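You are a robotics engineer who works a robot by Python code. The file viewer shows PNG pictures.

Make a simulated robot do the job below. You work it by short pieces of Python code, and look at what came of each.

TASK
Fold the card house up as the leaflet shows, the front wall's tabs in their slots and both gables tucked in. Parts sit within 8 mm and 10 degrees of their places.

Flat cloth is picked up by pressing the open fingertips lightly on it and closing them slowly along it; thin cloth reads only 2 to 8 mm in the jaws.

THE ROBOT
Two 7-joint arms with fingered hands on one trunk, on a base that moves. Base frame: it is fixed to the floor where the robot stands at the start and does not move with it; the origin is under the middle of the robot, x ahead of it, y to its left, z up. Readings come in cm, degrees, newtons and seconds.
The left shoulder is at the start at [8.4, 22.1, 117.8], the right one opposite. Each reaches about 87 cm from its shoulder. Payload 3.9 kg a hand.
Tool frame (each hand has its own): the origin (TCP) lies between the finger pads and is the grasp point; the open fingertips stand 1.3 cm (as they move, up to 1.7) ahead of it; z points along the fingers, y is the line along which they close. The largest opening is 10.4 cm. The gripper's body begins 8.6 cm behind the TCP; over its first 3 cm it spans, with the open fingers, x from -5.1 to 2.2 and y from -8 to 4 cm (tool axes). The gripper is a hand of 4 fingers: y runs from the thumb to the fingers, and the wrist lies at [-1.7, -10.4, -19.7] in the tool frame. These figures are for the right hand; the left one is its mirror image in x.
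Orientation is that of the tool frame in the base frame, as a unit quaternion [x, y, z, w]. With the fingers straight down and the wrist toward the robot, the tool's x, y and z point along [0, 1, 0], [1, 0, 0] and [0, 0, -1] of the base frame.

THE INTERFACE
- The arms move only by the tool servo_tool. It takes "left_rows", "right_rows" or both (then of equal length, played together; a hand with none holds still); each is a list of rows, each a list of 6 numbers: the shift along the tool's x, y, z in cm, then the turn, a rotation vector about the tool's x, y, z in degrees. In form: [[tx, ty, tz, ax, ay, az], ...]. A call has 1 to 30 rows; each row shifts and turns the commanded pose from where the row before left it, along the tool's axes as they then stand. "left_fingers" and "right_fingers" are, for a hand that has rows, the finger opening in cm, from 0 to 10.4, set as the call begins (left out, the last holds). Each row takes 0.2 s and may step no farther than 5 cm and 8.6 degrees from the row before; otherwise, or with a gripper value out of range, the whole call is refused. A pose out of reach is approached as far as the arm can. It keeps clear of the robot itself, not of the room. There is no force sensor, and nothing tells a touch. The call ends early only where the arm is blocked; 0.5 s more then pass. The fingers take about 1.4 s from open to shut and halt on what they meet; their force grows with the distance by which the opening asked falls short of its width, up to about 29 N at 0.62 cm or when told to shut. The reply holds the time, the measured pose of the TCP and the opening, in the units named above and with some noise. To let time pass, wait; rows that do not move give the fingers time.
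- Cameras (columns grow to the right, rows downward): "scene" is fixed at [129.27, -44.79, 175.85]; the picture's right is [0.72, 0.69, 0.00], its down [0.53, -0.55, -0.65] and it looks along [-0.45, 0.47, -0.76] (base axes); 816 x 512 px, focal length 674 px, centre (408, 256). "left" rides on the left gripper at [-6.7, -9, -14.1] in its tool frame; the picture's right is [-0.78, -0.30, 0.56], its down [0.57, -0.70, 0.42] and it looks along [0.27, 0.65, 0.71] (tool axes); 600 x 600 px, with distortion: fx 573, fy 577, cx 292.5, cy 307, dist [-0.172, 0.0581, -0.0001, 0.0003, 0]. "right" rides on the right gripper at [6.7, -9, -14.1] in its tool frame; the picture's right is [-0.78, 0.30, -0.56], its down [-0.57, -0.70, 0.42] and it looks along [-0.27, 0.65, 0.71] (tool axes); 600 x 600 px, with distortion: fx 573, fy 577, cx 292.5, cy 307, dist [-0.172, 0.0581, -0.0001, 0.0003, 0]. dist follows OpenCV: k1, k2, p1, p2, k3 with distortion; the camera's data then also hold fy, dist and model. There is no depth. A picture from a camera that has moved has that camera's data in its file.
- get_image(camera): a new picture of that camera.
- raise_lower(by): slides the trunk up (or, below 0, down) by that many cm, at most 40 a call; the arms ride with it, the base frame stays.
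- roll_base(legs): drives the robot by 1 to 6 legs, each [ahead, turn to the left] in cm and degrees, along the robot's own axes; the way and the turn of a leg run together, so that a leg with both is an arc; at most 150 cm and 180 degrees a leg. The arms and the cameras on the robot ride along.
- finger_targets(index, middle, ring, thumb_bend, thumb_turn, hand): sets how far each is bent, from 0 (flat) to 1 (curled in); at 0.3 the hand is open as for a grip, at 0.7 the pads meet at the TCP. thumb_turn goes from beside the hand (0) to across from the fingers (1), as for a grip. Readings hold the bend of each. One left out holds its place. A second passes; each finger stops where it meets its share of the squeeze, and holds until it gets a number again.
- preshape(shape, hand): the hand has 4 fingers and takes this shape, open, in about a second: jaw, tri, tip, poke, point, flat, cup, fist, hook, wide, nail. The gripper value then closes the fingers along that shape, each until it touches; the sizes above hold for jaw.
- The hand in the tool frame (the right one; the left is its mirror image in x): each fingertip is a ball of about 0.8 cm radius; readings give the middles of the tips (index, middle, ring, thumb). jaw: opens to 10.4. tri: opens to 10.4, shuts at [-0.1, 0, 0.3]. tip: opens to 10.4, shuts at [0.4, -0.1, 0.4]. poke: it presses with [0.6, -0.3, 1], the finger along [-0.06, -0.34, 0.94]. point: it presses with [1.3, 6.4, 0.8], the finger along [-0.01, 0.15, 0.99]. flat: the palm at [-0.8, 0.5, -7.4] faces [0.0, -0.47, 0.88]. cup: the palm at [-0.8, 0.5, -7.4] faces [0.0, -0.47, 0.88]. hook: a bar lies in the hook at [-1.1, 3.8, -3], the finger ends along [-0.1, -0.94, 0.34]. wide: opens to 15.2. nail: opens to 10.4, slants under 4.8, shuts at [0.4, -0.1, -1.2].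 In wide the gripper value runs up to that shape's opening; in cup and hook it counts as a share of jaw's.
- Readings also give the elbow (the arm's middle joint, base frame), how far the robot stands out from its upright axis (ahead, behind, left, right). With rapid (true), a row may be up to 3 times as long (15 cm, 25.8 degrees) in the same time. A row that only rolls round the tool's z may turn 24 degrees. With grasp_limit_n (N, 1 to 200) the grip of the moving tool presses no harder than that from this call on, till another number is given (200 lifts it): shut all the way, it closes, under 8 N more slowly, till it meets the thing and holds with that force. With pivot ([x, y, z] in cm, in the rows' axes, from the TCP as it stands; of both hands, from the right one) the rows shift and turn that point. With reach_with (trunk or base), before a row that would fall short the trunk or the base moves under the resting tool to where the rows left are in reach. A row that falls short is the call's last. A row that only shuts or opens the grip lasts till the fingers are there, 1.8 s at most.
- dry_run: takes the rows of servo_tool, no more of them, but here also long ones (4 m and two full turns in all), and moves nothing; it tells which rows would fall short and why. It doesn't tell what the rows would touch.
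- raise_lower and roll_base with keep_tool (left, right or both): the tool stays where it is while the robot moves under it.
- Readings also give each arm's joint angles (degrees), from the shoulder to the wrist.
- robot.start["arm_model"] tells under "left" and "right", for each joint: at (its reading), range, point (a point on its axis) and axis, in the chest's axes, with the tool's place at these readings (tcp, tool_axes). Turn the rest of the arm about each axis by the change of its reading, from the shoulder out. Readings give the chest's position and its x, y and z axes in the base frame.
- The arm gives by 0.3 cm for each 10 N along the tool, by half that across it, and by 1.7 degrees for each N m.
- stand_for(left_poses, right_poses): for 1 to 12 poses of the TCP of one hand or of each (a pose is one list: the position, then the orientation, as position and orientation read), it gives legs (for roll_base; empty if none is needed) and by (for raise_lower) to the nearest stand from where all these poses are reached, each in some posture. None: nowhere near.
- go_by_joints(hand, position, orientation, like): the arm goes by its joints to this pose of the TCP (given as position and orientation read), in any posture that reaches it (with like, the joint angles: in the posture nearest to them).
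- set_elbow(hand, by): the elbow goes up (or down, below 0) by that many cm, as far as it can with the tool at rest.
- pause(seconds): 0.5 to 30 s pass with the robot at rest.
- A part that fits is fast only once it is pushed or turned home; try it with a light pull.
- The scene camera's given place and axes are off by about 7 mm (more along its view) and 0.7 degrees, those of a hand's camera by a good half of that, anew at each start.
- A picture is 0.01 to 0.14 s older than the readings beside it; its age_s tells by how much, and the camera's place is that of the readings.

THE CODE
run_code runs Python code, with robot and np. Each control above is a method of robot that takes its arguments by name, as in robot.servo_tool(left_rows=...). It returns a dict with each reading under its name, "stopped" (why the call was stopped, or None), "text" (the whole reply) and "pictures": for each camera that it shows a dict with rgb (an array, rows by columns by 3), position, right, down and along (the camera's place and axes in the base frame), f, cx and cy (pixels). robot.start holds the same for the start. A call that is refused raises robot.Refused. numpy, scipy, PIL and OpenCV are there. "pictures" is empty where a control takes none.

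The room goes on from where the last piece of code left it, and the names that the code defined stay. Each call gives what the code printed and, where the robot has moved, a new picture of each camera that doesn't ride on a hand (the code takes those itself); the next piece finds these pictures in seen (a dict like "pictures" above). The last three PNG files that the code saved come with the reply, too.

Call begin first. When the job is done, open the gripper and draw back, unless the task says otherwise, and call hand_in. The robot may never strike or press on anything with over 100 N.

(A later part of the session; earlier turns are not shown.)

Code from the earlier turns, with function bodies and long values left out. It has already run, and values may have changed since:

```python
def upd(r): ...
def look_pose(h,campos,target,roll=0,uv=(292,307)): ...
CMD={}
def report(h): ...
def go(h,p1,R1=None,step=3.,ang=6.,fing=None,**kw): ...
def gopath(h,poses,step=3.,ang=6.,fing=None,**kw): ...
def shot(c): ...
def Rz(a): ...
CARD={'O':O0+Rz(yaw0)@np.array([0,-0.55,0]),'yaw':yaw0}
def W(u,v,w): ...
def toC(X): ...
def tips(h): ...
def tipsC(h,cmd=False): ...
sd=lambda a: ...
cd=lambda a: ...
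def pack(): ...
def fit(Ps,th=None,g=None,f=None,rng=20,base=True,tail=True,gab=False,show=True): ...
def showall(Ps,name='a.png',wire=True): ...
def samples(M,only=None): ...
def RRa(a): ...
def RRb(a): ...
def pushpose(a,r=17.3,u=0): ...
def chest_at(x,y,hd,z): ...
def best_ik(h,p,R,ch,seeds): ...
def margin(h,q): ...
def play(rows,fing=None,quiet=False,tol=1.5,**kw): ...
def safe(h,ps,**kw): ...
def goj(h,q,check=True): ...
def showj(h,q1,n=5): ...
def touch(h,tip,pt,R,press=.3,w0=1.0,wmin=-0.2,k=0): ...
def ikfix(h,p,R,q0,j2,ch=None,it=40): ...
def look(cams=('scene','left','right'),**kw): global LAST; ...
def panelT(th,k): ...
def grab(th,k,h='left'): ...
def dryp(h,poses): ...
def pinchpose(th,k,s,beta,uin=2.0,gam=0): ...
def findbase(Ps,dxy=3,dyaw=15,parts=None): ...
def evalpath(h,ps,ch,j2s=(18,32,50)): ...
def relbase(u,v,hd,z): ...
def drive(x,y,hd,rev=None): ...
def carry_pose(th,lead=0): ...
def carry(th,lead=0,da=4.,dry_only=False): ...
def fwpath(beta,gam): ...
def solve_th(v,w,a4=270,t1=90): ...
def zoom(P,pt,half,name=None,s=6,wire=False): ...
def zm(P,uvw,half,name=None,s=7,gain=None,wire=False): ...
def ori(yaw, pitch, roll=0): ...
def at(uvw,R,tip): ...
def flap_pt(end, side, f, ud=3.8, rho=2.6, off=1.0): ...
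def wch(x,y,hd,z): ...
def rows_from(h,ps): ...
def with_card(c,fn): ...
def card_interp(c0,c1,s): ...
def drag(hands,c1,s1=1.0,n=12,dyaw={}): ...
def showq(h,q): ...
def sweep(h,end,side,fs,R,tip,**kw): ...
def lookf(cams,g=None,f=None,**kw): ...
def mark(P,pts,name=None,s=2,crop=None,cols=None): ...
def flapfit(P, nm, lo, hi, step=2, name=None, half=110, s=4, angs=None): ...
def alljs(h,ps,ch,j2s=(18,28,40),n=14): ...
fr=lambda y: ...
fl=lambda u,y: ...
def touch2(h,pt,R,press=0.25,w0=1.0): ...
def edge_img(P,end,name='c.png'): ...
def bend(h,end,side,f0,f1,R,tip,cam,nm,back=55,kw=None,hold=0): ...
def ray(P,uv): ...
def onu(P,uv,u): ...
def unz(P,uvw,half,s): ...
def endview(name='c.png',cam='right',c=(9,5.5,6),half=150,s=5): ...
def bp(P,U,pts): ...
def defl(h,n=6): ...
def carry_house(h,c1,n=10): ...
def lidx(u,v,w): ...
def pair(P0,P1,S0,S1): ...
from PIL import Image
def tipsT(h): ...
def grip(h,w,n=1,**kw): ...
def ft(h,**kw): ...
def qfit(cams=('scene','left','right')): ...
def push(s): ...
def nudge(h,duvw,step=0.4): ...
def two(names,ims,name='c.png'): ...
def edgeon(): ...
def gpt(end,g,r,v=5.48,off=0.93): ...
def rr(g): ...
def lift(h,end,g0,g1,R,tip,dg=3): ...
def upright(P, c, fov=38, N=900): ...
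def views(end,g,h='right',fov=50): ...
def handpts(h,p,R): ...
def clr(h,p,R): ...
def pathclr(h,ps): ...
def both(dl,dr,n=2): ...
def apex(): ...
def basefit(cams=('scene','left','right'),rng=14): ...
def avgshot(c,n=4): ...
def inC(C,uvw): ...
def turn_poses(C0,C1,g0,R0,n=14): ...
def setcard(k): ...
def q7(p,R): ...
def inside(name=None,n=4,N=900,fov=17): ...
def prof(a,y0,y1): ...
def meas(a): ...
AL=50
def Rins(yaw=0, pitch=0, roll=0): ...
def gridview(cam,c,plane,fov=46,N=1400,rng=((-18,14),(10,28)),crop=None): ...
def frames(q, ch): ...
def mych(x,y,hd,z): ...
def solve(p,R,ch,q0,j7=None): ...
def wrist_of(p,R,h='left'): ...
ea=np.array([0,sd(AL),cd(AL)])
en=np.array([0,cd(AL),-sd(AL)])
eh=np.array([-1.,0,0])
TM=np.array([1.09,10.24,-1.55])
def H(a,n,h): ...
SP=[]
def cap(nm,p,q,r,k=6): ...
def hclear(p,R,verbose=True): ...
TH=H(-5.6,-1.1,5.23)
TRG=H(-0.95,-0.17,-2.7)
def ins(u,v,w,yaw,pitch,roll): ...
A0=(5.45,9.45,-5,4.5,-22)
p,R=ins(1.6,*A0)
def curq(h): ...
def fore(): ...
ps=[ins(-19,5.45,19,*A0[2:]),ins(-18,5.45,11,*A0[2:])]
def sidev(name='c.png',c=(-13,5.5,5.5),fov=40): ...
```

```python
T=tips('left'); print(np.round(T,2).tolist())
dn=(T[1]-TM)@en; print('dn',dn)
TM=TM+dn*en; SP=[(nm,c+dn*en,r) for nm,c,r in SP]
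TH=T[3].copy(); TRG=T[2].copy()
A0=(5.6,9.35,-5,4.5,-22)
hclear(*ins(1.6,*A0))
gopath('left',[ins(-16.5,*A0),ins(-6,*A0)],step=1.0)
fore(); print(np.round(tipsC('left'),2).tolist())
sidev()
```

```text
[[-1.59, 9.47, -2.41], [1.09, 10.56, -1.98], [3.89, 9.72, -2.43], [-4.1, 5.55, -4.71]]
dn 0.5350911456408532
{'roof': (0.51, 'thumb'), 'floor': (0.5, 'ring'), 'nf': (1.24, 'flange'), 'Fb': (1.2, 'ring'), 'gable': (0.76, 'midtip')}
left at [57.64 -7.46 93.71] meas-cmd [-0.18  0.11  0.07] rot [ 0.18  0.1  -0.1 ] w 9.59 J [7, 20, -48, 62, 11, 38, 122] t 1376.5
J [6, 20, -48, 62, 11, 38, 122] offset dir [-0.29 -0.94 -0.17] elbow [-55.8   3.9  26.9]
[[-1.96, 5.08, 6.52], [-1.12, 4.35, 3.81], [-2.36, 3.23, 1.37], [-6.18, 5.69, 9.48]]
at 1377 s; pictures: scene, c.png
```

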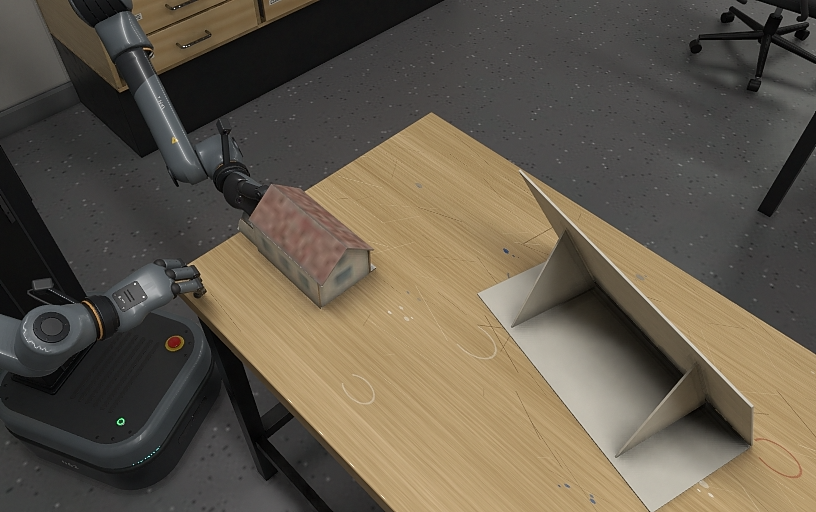

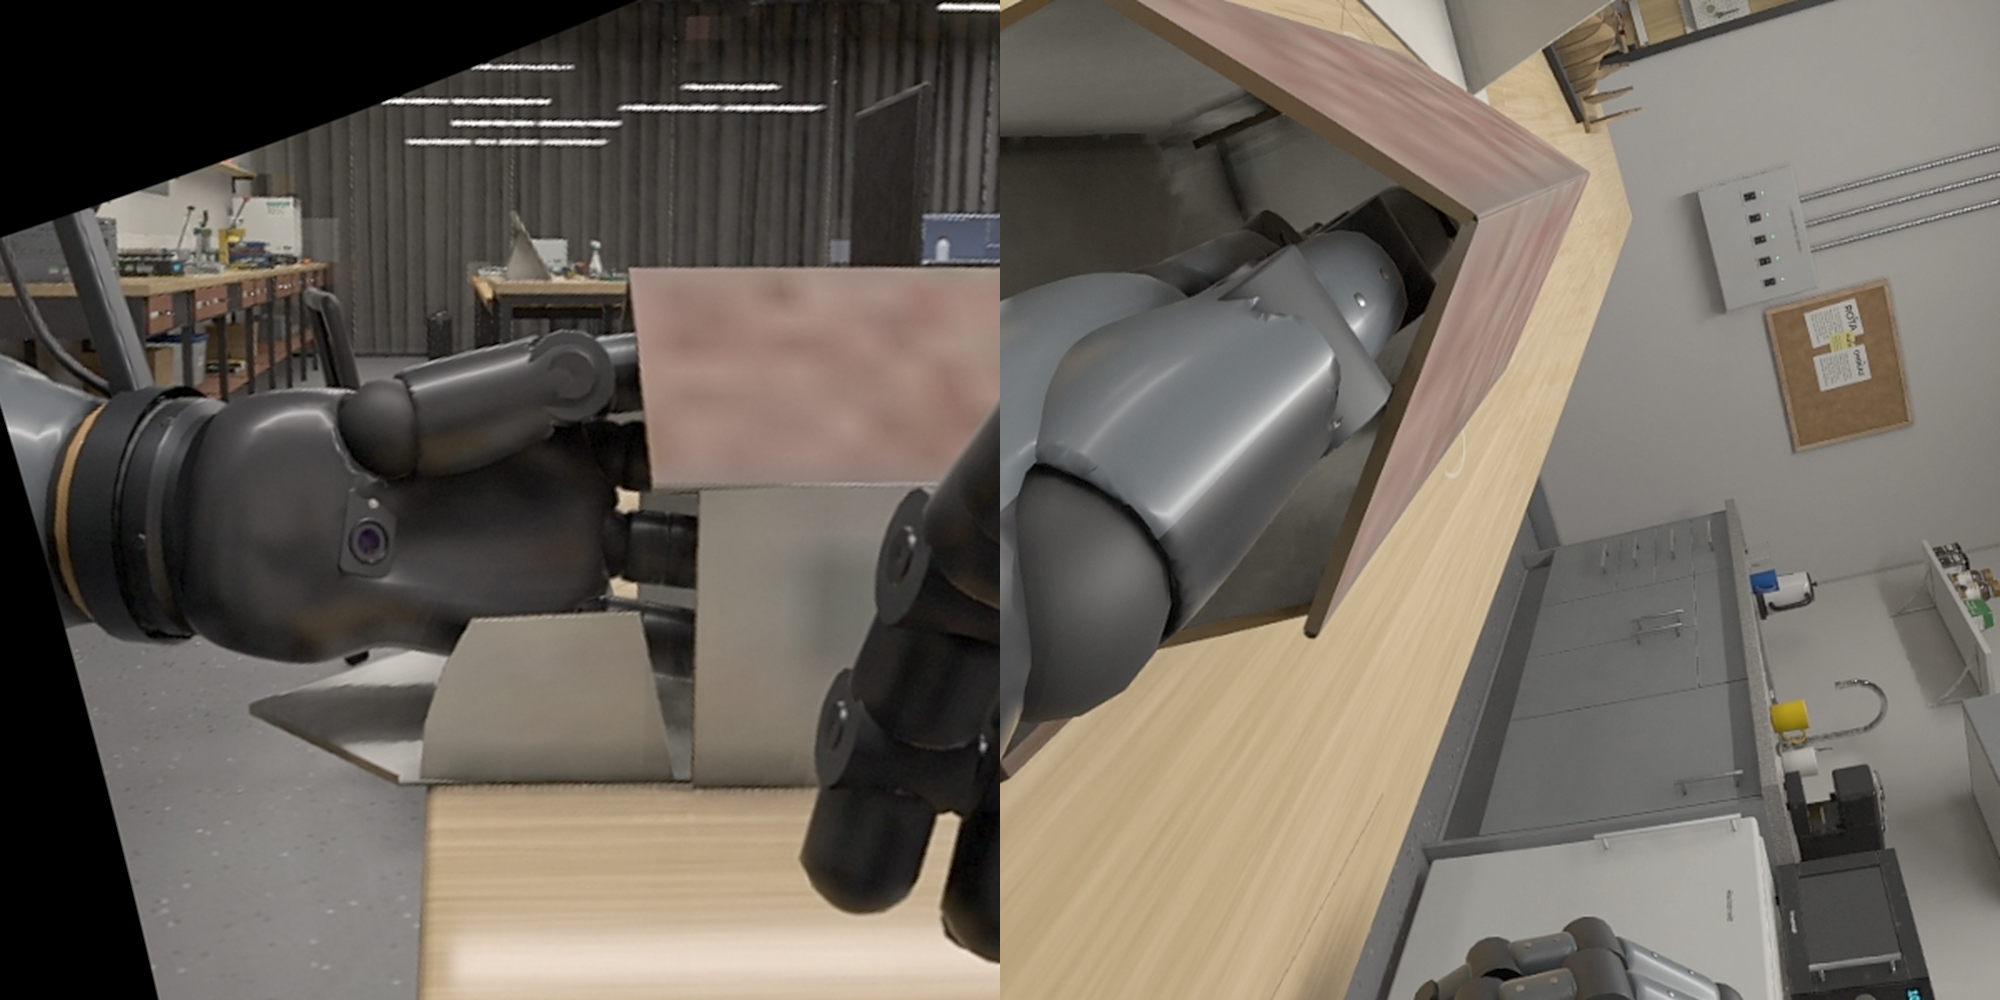

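```python
A0=(5.8,9.2,-5,4.5,-22)
S0=shot('scene')['rgb'].astype(float)
def moved(box=(300,230,380,310)):
    import cv2
    S=shot('scene')['rgb'].astype(float); x0,y0,x1,y1=box
    d,_=cv2.phaseCorrelate(S0[y0:y1,x0:x1].mean(2),S[y0:y1,x0:x1].mean(2),cv2.createHanningWindow((x1-x0,y1-y0),cv2.CV_64F))
    print('scene shift px',np.round(d,2)); return np.hypot(*d)
gopath('left',[ins(-6,*A0),ins(-3,*A0)],step=0.6)
sidev('a.png')
if moved()<0.7:
    gopath('left',[ins(1.6,*A0)],step=0.7); moved()
fore(); print(np.round(tipsC('left'),2).tolist())
sidev()
```

```text
left at [60.53 -7.4  93.42] meas-cmd [-0.29  0.14 -0.07] rot [ 0.18  0.1  -0.1 ] w 9.59 J [12, 17, -49, 54, 12, 39, 123] t 1378.5
scene shift px [-0.05 -0.  ]
left at [65.31 -7.71 93.47] meas-cmd [-0.11  0.08 -0.02] rot [ 0.18  0.1  -0.1 ] w 9.59 J [21, 10, -52, 41, 16, 42, 124] t 1380.4
scene shift px [-0.02  0.02]
J [21, 10, -51, 40, 16, 42, 124] offset dir [-0.29 -0.94 -0.2 ] elbow [-46.7   2.3  28.2]
[[5.73, 5.25, 6.21], [6.56, 4.52, 3.5], [5.32, 3.4, 1.06], [1.51, 5.85, 9.17]]
at 1381 s; pictures: scene, a.png, c.png
```

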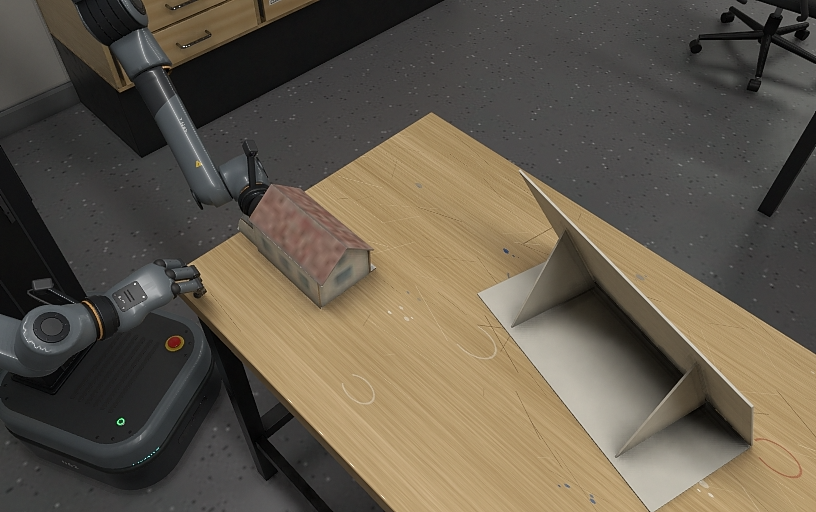

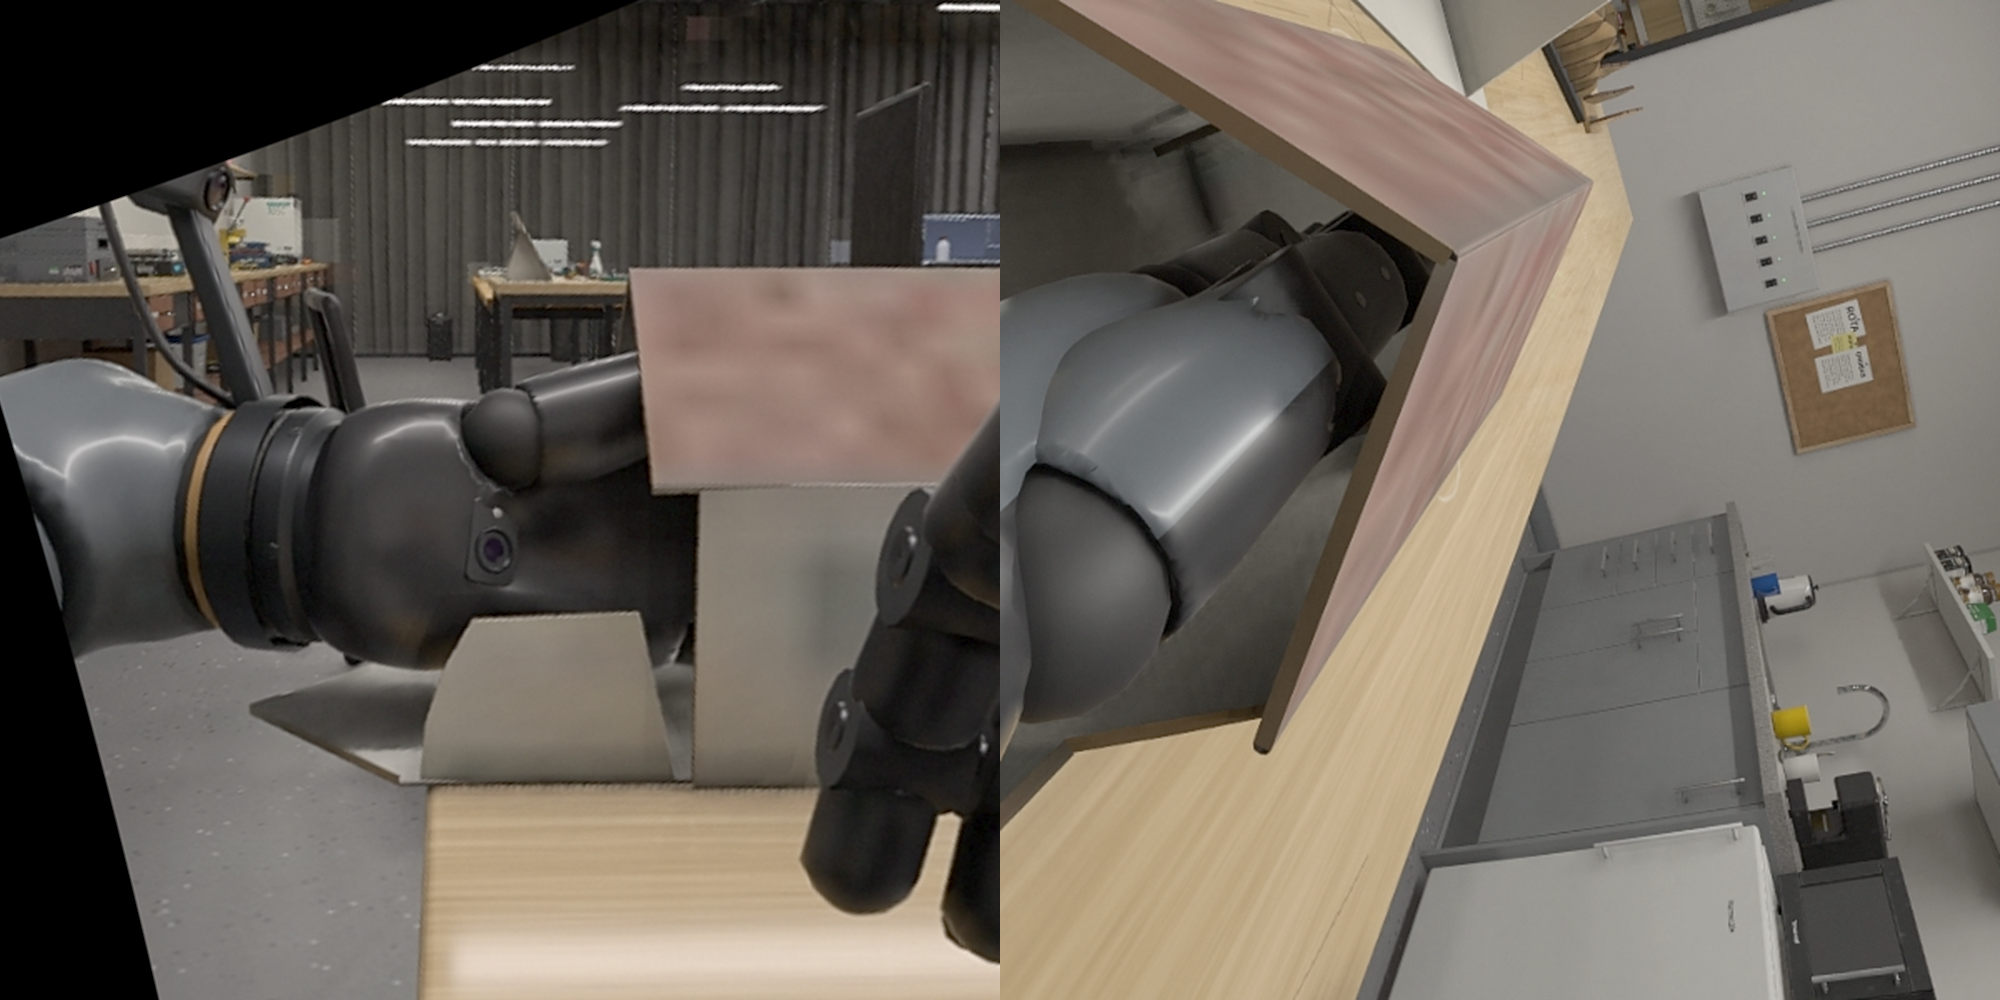

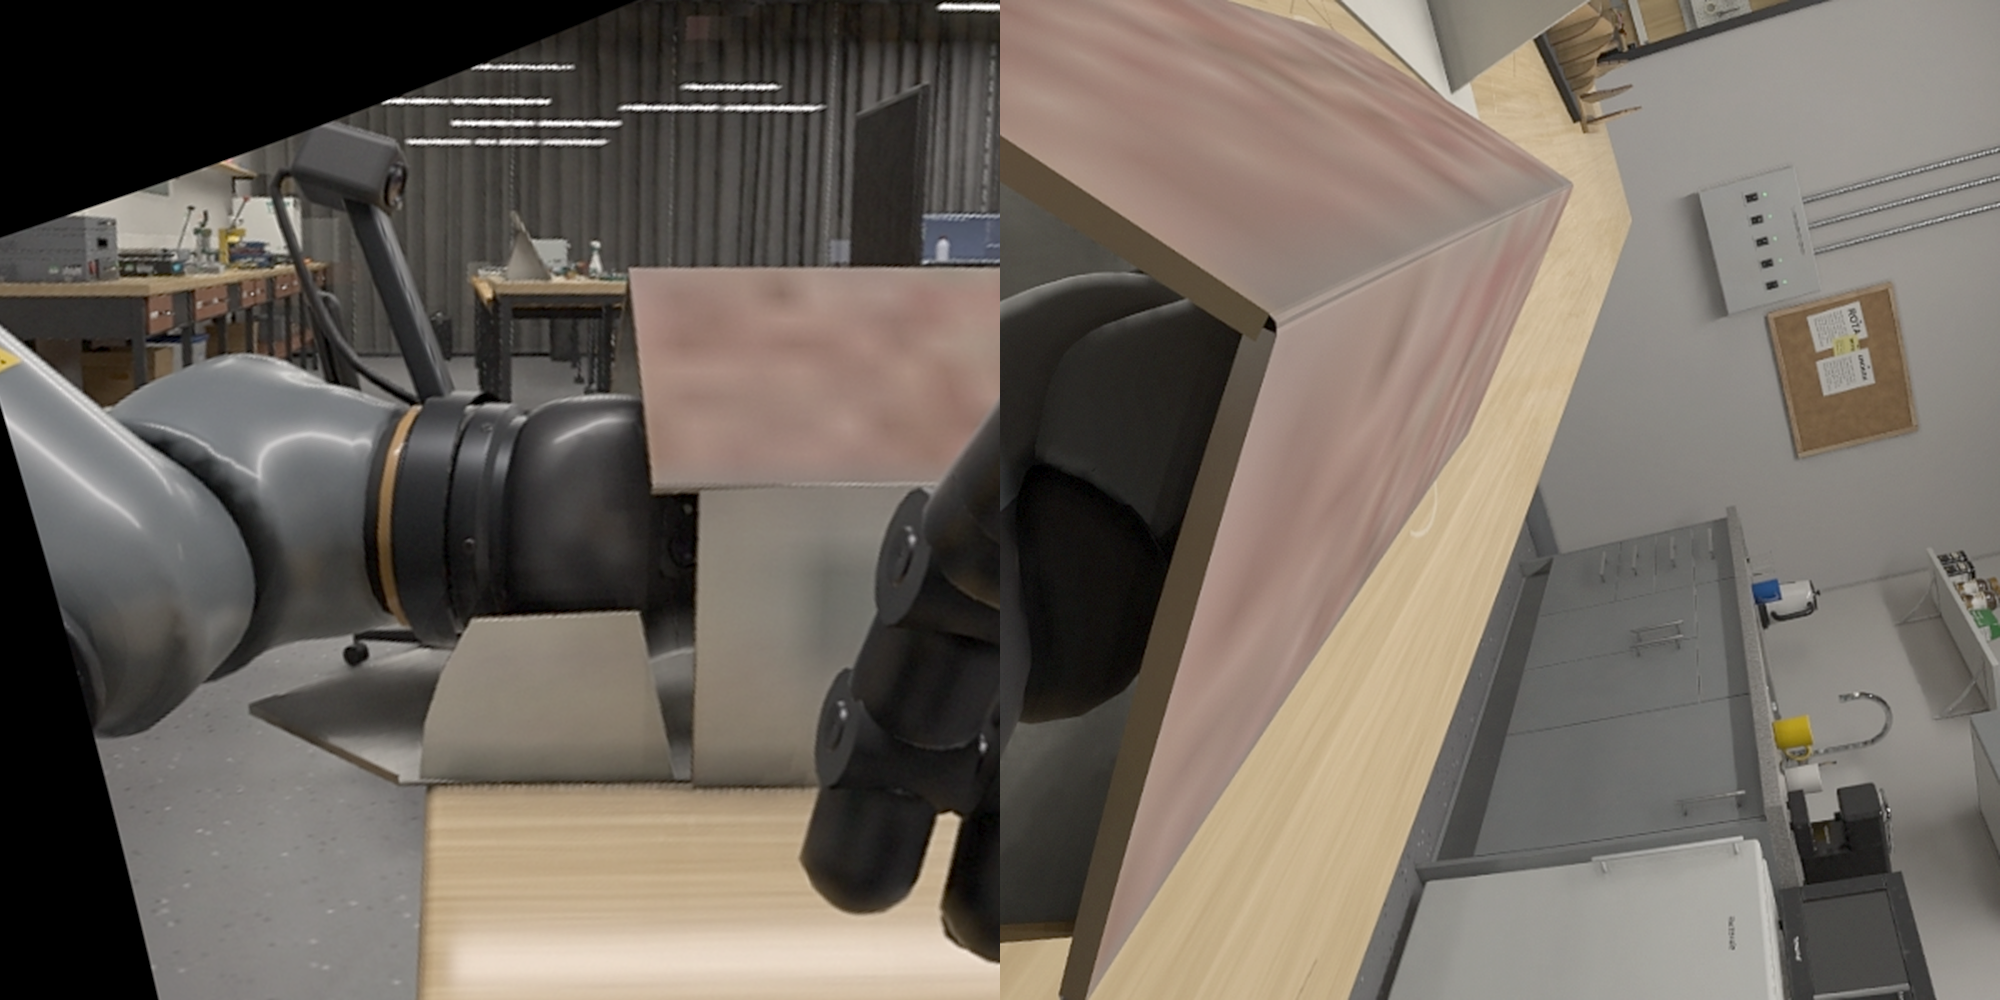

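```python
p,R=CMD['right']
for yaw in (90,75,60):
    RHr=ori(yaw,90)
    ps=[(p+np.array([0,-2,14.]),R),(W(3,-6,20),RHr),(W(3.5,5.8,16),RHr),(W(3.5,5.8,12.2),RHr)]
    t=dryp('right',ps+[(W(3.5,5.8,10.6),RHr)]); print(yaw,t[:200])
    if t.startswith('every'): break
if t.startswith('every'):
    safe('right',ps)
    print(np.round(tipsC('right'),2).tolist()); report('left'); moved((310,270,380,310))
    a,_=upright(shot('left'),(0,5.5,12),40,900); Image.fromarray(np.clip(255*(a/255.)**0.7,0,255).astype(np.uint8)).save('c.png')
```

```text
90 every row is in reach
right fingertips at the last pose, as now bent (base frame): [[69.1, 1.8, 95.5], [71.0, 1.7, 95.5], [73.0, 1.6, 95.8], [69.7, -1.9, 95.6]]
right at [69.85 -0.07 97.54] meas-cmd [ 0.08 -0.09  0.04] rot [ 0.12  0.23 -0.14] w 1.99 J [59, 11, -53, 27, -90, 46, 123] t 1385.8
[[2.77, 7.53, 11.88], [4.64, 7.45, 11.84], [6.64, 7.52, 12.14], [3.53, 3.87, 11.91]]
left at [65.3  -7.7  93.43] meas-cmd [-0.12  0.09 -0.06] rot [ 0.18  0.1  -0.1 ] w 9.59 J [21, 10, -51, 40, 16, 42, 124] t 1385.8
scene shift px [-0.2   0.09]
at 1386 s; pictures: scene, c.png
```

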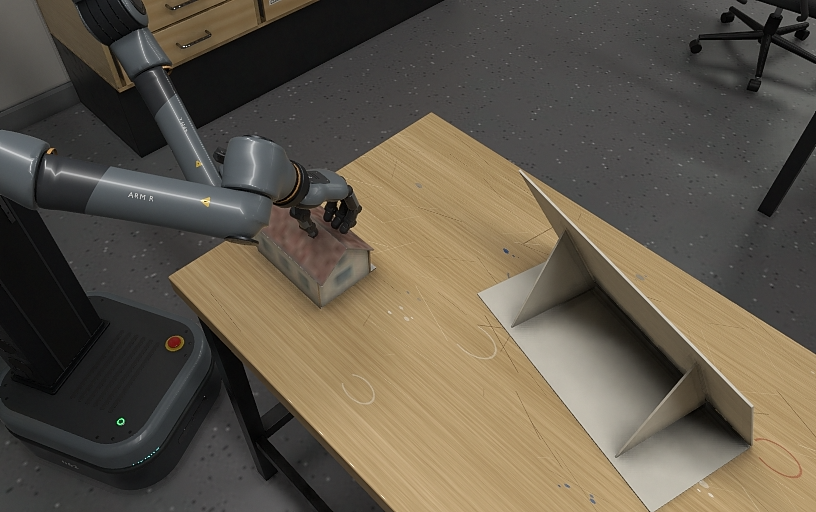

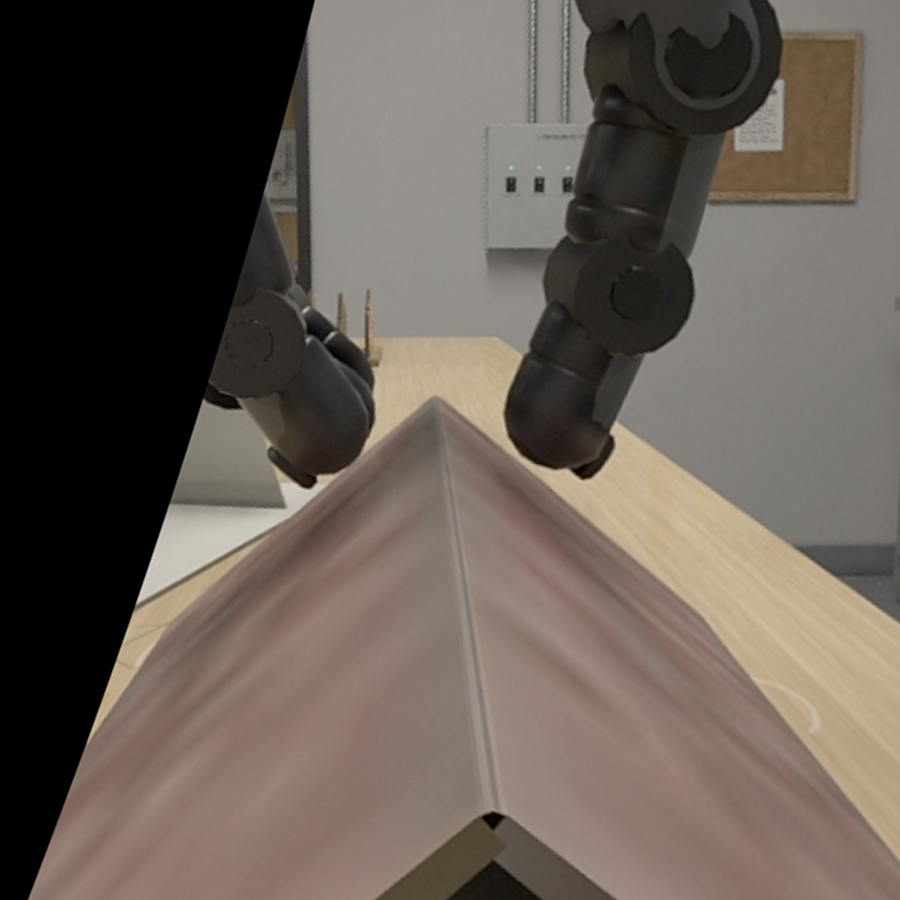

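```python
go('right',W(3.5,5.72,11.0),RHr,step=0.3)
def ringto(args,u=1.7):
    p,R=ins(u,*args); c=toC(p+R@TRG)
    gopath('left',[(p,R)],step=0.4,ang=1.5)
    r=robot.pause(seconds=0.5); upd(r)
    print('  cmd ring',np.round(c,2),'read',np.round(tipsC('left')[2],2),'thumb',np.round(tipsC('left')[3],2),'bend',r['left_bend'],'tipT',np.round(tips('left')[2],2))
B=[(5.85,9.15,-7,4.5,-28),(5.85,9.1,-7.5,4.5,-32),(5.85,9.05,-8,4.5,-35),(5.85,9.0,-8,4.5,-37.5)]
for b in B:
    p,R=ins(1.7,*b); print(np.round(toC(p+R@TRG),2)); hclear(p,R)
S0=shot('scene')['rgb'].astype(float)
for b in B[:3]:
    ringto(b); moved((310,255,380,310))
report('right')
```

```text
right at [69.81 -0.09 96.75] meas-cmd [ 0.04 -0.03  0.45] rot [ 0.23 -0.12 -0.02] w 2.03 J [59, 10, -52, 25, -89, 45, 121] t 1387.3
[5.37 2.45 1.31]
{'roof': (0.5, 'thumb'), 'floor': (0.55, 'ring'), 'nf': (0.98, 'flange'), 'Fb': (0.59, 'ringtip'), 'gable': (0.77, 'midtip')}
[5.29 1.91 1.49]
{'roof': (0.54, 'thumb'), 'back': (1.01, 'ringtip'), 'floor': (0.67, 'wrist'), 'nf': (1.24, 'flange'), 'Fb': (0.03, 'ringtip'), 'gable': (0.82, 'midtip')}
[5.22 1.5  1.63]
{'roof': (0.58, 'thumb'), 'back': (0.6, 'ringtip'), 'floor': (0.71, 'wrist'), 'nb': (1.14, 'hypo'), 'Fb': (-0.39, 'ringtip'), 'gable': (0.87, 'midtip')}
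[5.19 1.2  1.75]
{'roof': (0.61, 'thmeta'), 'back': (0.3, 'ringtip'), 'floor': (0.76, 'wrist'), 'nb': (0.86, 'hypo'), 'Fb': (-0.7, 'ringtip'), 'gable': (0.89, 'midtip')}
left at [65.09 -7.8  94.28] meas-cmd [-0.21 -0.06 -0.02] rot [ 0.24  0.27 -0.17] w 9.59 J [22, 11, -54, 40, 17, 44, 130] t 1388.8
  cmd ring [5.37 2.45 1.31] read [5.14 2.39 1.29] thumb [1.51 5.76 9.16] bend [0.01, 0.0, 0.0, 0.7, 0.0] tipT [ 3.89  9.72 -2.43]
scene shift px [-0.   -0.13]
left at [65.   -7.74 94.85] meas-cmd [-0.27 -0.02  0.03] rot [ 0.29  0.19 -0.04] w 9.59 J [22, 12, -54, 42, 18, 44, 133] t 1390.4
  cmd ring [5.29 1.91 1.49] read [4.99 1.93 1.51] thumb [1.43 5.84 9.16] bend [0.01, 0.0, 0.0, 0.7, 0.0] tipT [ 3.89  9.72 -2.43]
scene shift px [0.17 0.15]
left at [64.91 -7.59 95.24] meas-cmd [-0.33  0.09  0.04] rot [0.1  0.11 0.13] w 9.59 J [22, 12, -54, 42, 18, 44, 136] t 1392.1
  cmd ring [5.22 1.5  1.63] read [4.84 1.65 1.66] thumb [1.33 5.95 9.11] bend [0.01, 0.0, 0.0, 0.7, 0.0] tipT [ 3.89  9.72 -2.43]
scene shift px [-0.17  0.16]
right at [69.81 -0.1  96.74] meas-cmd [ 0.04 -0.04  0.44] rot [ 0.23 -0.01 -0.02] w 1.97 J [59, 10, -52, 25, -89, 45, 121] t 1392.6
at 1393 s; pictures: scene
```

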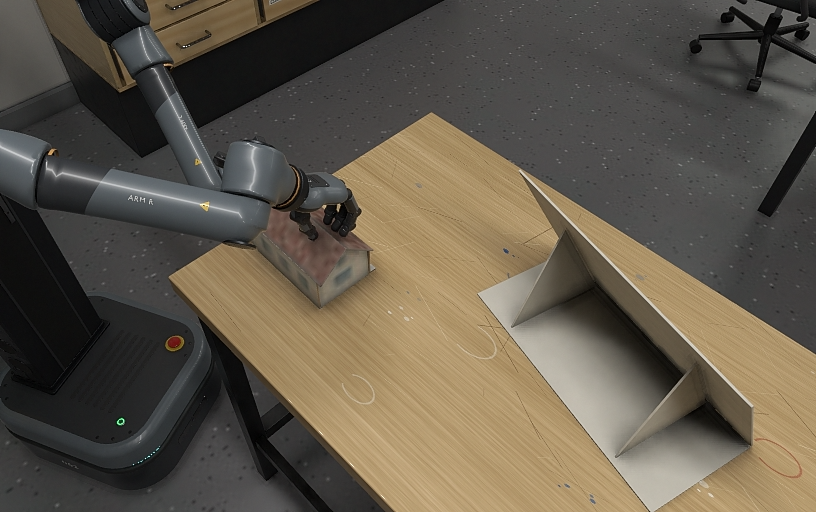

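```python
ringto(B[1],2.2)
for b in [B[2],B[3],(5.8,9.0,-8,4.5,-39)]:
    ringto(b,2.2); moved((310,255,380,310))
report('right')
```

```text
left at [65.46 -7.77 94.78] meas-cmd [-0.31 -0.02 -0.04] rot [-0.03  0.14 -0.15] w 9.59 J [23, 11, -54, 40, 18, 45, 134] t 1393.7
  cmd ring [5.79 1.91 1.49] read [5.55 1.73 1.55] thumb [1.9  5.81 9.09] bend [0.01, 0.0, 0.0, 0.7, 0.0] tipT [ 3.88  9.68 -2.26]
left at [65.53 -7.89 95.12] meas-cmd [-0.21 -0.18 -0.08] rot [0.25 0.18 0.02] w 9.59 J [23, 11, -54, 40, 19, 45, 136] t 1396.0
  cmd ring [5.72 1.5  1.63] read [5.46 1.33 1.5 ] thumb [2.   5.61 9.02] bend [0.01, 0.0, 0.0, 0.7, 0.0] tipT [ 3.93  9.74 -2.51]
scene shift px [-0.17  0.11]
left at [65.73 -7.65 95.42] meas-cmd [-0.05  0.02 -0.09] rot [0.21 0.21 0.  ] w 9.59 J [23, 11, -54, 41, 19, 45, 138] t 1397.4
  cmd ring [5.69 1.2  1.75] read [5.5  1.22 1.68] thumb [2.14 5.91 8.9 ] bend [0.01, 0.0, 0.0, 0.7, 0.0] tipT [ 3.88  9.6  -2.4 ]
scene shift px [-0.25  0.18]
left at [65.62 -7.61 95.53] meas-cmd [-0.18  0.08 -0.19] rot [ 0.42  0.14 -0.13] w 9.59 J [22, 11, -54, 41, 20, 45, 139] t 1398.7
  cmd ring [5.67 0.97 1.86] read [5.38 0.97 1.76] thumb [1.99 5.8  8.87] bend [0.01, 0.0, 0.0, 0.7, 0.0] tipT [ 3.88  9.6  -2.4 ]
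scene shift px [-0.61  0.12]
right at [69.71  0.02 96.8 ] meas-cmd [-0.06  0.08  0.5 ] rot [ 0.23 -0.12 -0.02] w 2.12 J [59, 10, -52, 25, -89, 45, 121] t 1399.2
at 1399 s; pictures: scene
```

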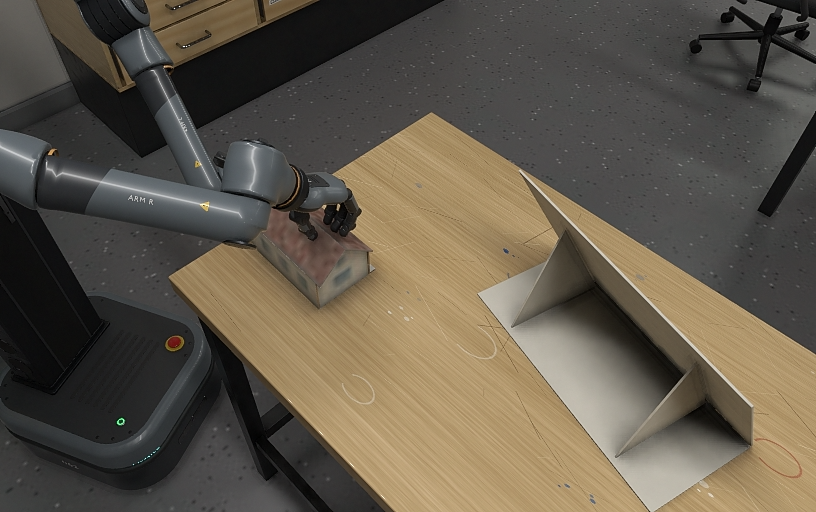

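```python
def withdraw(A,u0=2.2):
    gopath('left',[ins(u0,*A)],step=0.5,ang=2)
    gopath('left',[ins(-17.5,*A)],step=1.0)
    gopath('left',[ins(-19,A[0],17,*A[2:])],step=2.0)
def toview():
    peL=look_pose('left',W(-41,5.5,10),W(-10,5.5,4),30,(430,240))
    safe('left',[(peL[0]+np.array([-1,0,6.]),peL[1]),peL])
withdraw(A0); moved((310,255,380,310))
toview()
a,pr,_=inside('c.png',N=1400,fov=23); meas(a)
```

```text
left at [65.84 -7.91 93.55] meas-cmd [-0.18 -0.08  0.06] rot [-0.2   0.27  0.15] w 9.59 J [23, 9, -52, 38, 17, 43, 124] t 1401.4
left at [46.25 -6.71 93.63] meas-cmd [-0.1   0.02  0.14] rot [-0.16  0.18  0.28] w 9.59 J [-10, 30, -45, 78, 7, 40, 120] t 1405.9
left at [ 44.85  -6.79 101.39] meas-cmd [ 0.   -0.14  0.1 ] rot [0.2  0.16 0.26] w 9.59 J [-19, 37, -40, 99, 4, 30, 123] t 1407.2
scene shift px [-0.48  0.21]
left at [41.32  7.68 89.66] meas-cmd [-0.19  0.07  0.14] rot [0.43 0.12 0.28] w 9.59 J [-26, 23, -14, 88, -33, 28, 49] t 1411.9
flap edges 356 1091 gap 735 walls 110 1286 width 1176
at 1412 s; pictures: scene, c.png
```

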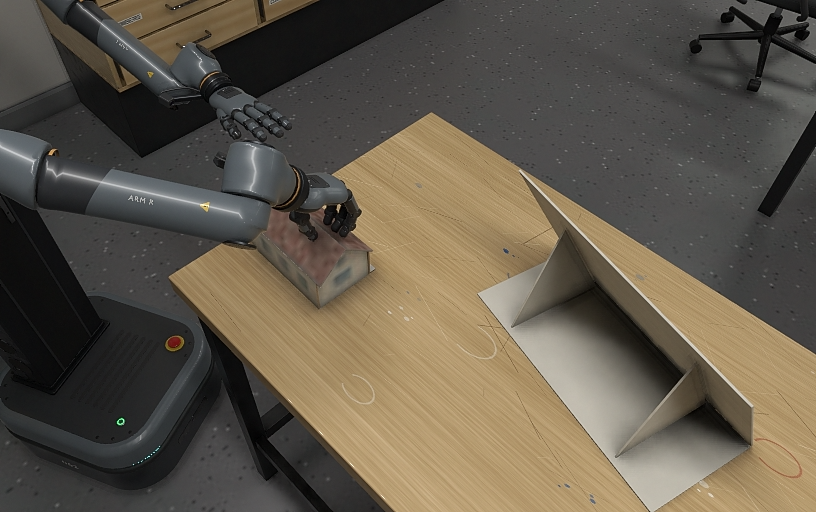

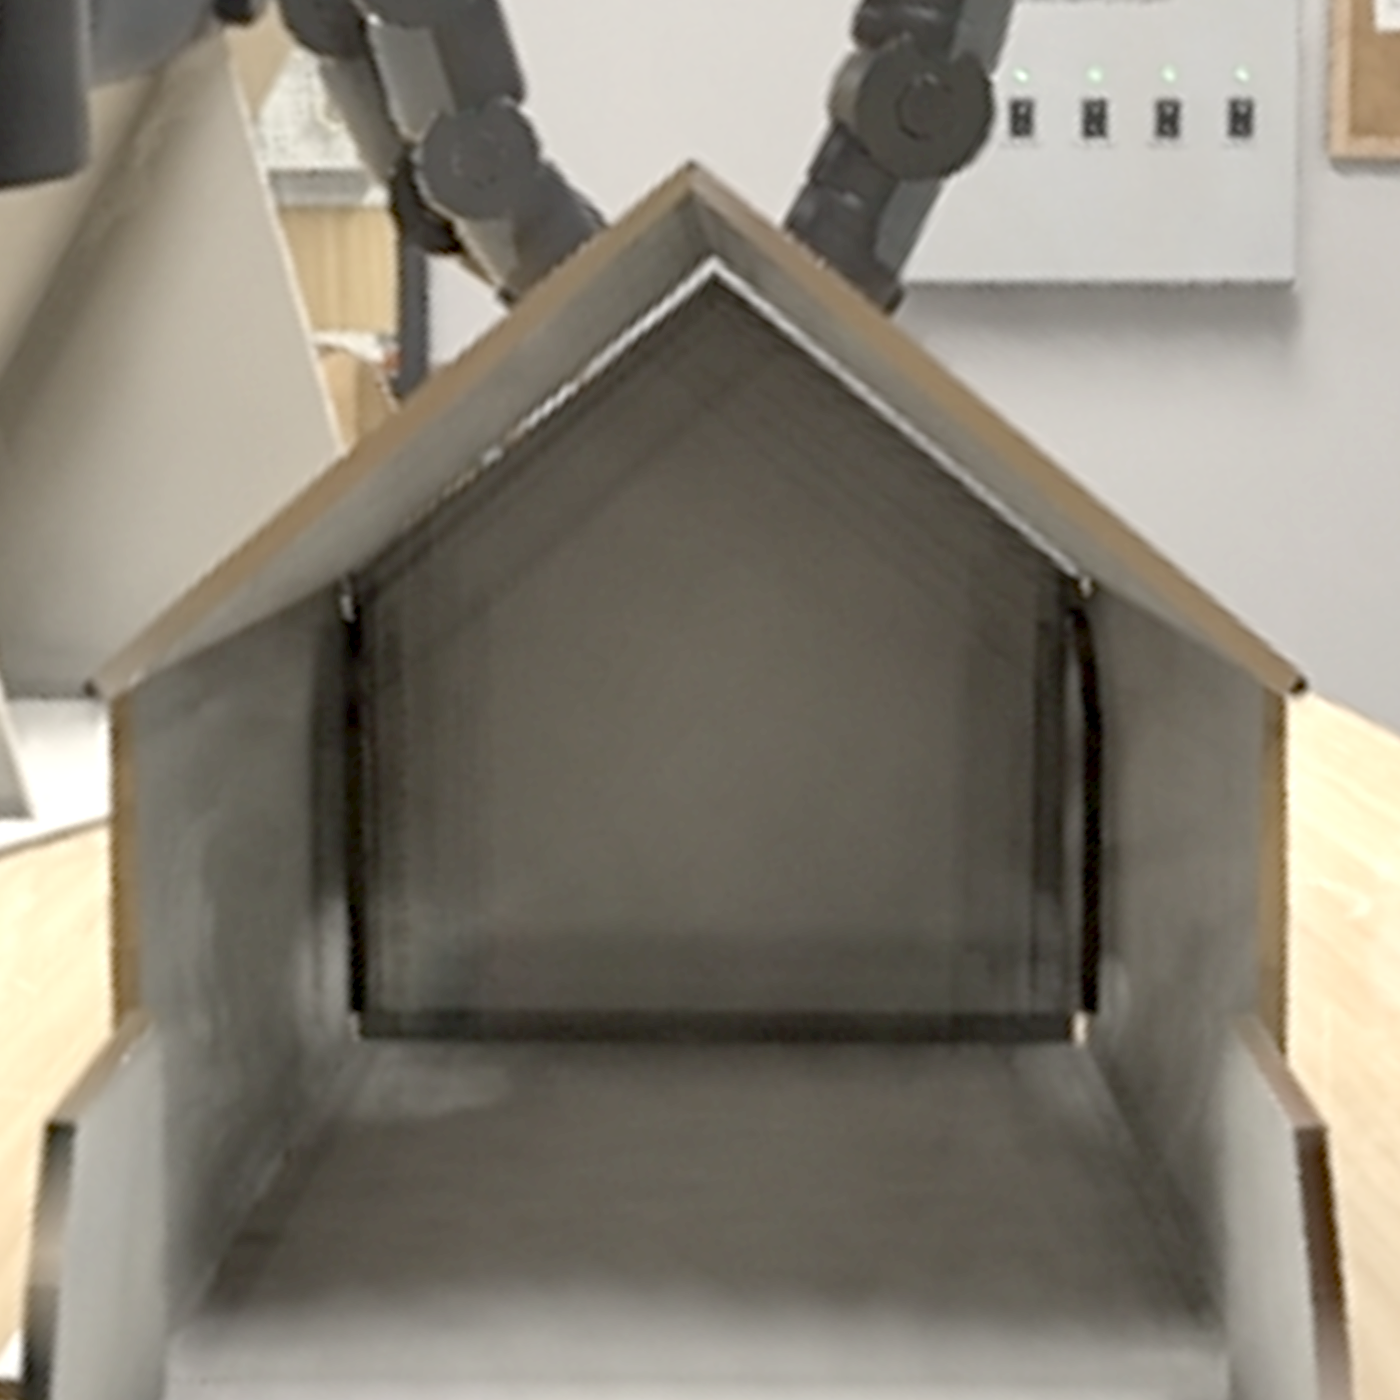

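```python
Ib=a.copy()
go('right',W(3.5,5.72,10.85),RHr,step=0.3)
A1=(5.8,9.2,-3,4.5,-22)
hclear(*ins(3.3,*A1))
def enter(A,u=1.6):
    safe('left',[(CMD['left'][0]+np.array([-1,0,6.]),CMD['left'][1]),ins(-19,A[0],17,*A[2:])])
    gopath('left',[ins(-18,A[0],11,*A[2:]),ins(-17,*A)],step=1.5)
    fore()
    gopath('left',[ins(u,*A)],step=1.0)
    print(np.round(tipsC('left'),2).tolist())
S0=shot('scene')['rgb'].astype(float)
enter(A1); moved((310,255,380,310))
def farv():
    a,_=upright(shot('scene'),(8,5.5,6),11,600); return a
ims=[farv()]
for u in (2.7,3.2):
    gopath('left',[ins(u,*A1)],step=0.2); print(np.round(tipsC('left')[1],2)); ims.append(farv())
Image.fromarray(np.hstack(ims)).save('c.png'); report('right')
```

```text
right at [69.78 -0.09 96.66] meas-cmd [ 0.01 -0.03  0.51] rot [ 0.11 -0.   -0.02] w 2.0 J [59, 10, -52, 25, -89, 45, 120] t 1412.4
{'roof': (0.49, 'thumb'), 'floor': (0.35, 'ring'), 'gable': (-0.98, 'midtip')}
left at [ 45.07  -6.64 101.33] meas-cmd [-0.06  0.09  0.04] rot [ 0.29  0.12 -0.04] w 9.59 J [-20, 36, -39, 99, 5, 29, 121] t 1417.6
left at [47.13 -6.64 93.75] meas-cmd [0.01 0.2  0.26] rot [ 0.22 -0.02 -0.01] w 9.59 J [-10, 28, -44, 77, 6, 39, 120] t 1419.4
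J [-10, 28, -44, 78, 6, 39, 120] offset dir [-0.26 -0.96 -0.13] elbow [-65.6   3.3  28. ]
left at [65.46 -7.72 93.43] meas-cmd [-0.23  0.16 -0.06] rot [ 0.23  0.14 -0.11] w 9.59 J [21, 9, -49, 40, 16, 41, 122] t 1424.2
[[5.61, 5.48, 6.2], [6.47, 4.78, 3.49], [5.2, 3.54, 1.1], [1.38, 5.94, 9.17]]
scene shift px [0.26 0.08]
left at [66.63 -7.54 93.37] meas-cmd [-0.16  0.4  -0.12] rot [0.31 0.38 0.35] w 9.59 J [23, 7, -50, 36, 17, 42, 122] t 1425.8
[7.52 4.98 3.44]
left at [67.02 -7.48 93.25] meas-cmd [-0.27  0.48 -0.24] rot [0.29 0.31 0.41] w 9.59 J [25, 6, -50, 33, 18, 43, 123] t 1426.8
[8.01 4.94 3.43]
right at [69.84 -0.09 96.81] meas-cmd [ 0.07 -0.03  0.66] rot [ 0.22 -0.24 -0.02] w 2.09 J [59, 9, -52, 24, -89, 45, 120] t 1426.8
at 1427 s; pictures: scene, c.png
```

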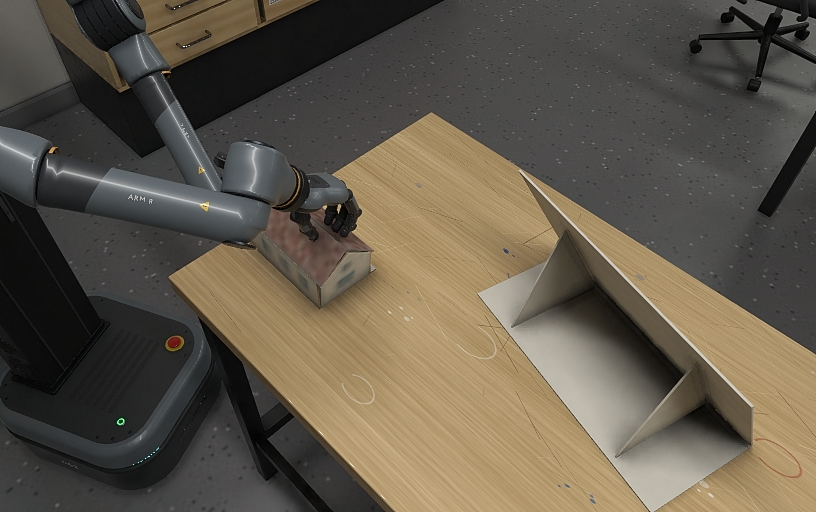

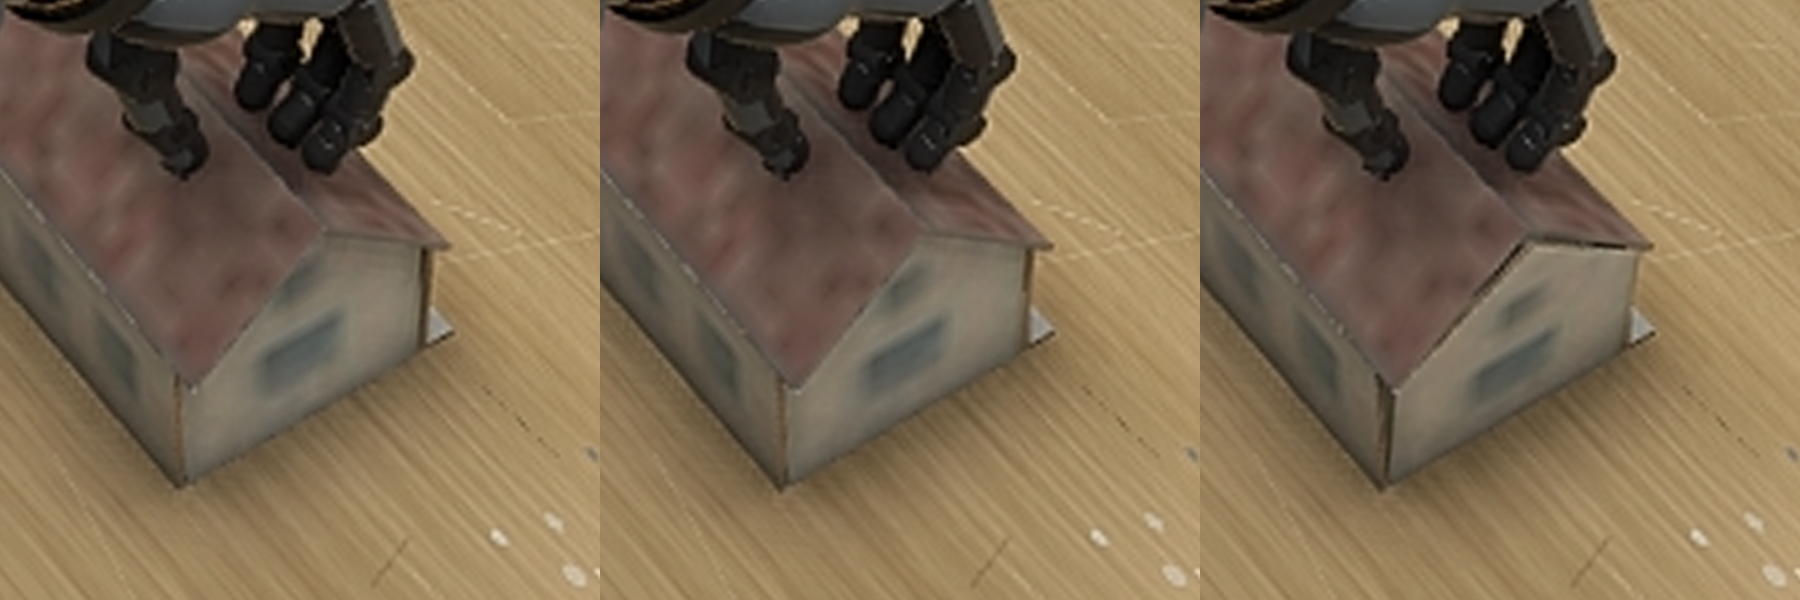

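```python
ims=[]
gopath('left',[ins(3.5,*A1)],step=0.2); print(np.round(tipsC('left')[1],2)); ims.append(farv())
gopath('left',[ins(1.6,*A1)],step=0.4); ims.append(farv())
withdraw(A1,1.6); ims.append(farv())
Image.fromarray(np.hstack(ims)).save('a.png')
toview()
a,pr,_=inside('c.png',N=1400,fov=23); meas(a)
```

```text
left at [67.48 -7.82 93.5 ] meas-cmd [-0.11  0.16  0.01] rot [0.2  0.49 0.15] w 9.59 J [26, 6, -51, 32, 18, 43, 123] t 1427.7
[8.57 4.79 3.47]
left at [65.7  -7.68 93.47] meas-cmd [ 0.01  0.2  -0.02] rot [ 0.16  0.36 -0.15] w 9.59 J [21, 9, -49, 40, 16, 41, 122] t 1429.2
left at [65.68 -7.65 93.5 ] meas-cmd [-0.01  0.23  0.01] rot [ 0.25  0.21 -0.16] w 9.59 J [21, 9, -49, 40, 16, 41, 122] t 1429.5
left at [46.4  -6.52 93.41] meas-cmd [-0.22  0.29 -0.08] rot [ 0.23  0.14 -0.11] w 9.59 J [-11, 28, -43, 78, 6, 40, 120] t 1433.9
left at [ 45.02  -6.56 101.26] meas-cmd [-0.11  0.17 -0.03] rot [ 0.32  0.35 -0.2 ] w 9.59 J [-20, 36, -39, 99, 4, 29, 122] t 1435.1
left at [41.26  7.84 89.52] meas-cmd [-0.25  0.23  0.  ] rot [ 0.3  -0.06  0.16] w 9.59 J [-26, 23, -13, 86, -33, 29, 49] t 1439.9
flap edges 354 1067 gap 713 walls 114 1287 width 1173
at 1440 s; pictures: scene, a.png, c.png
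```

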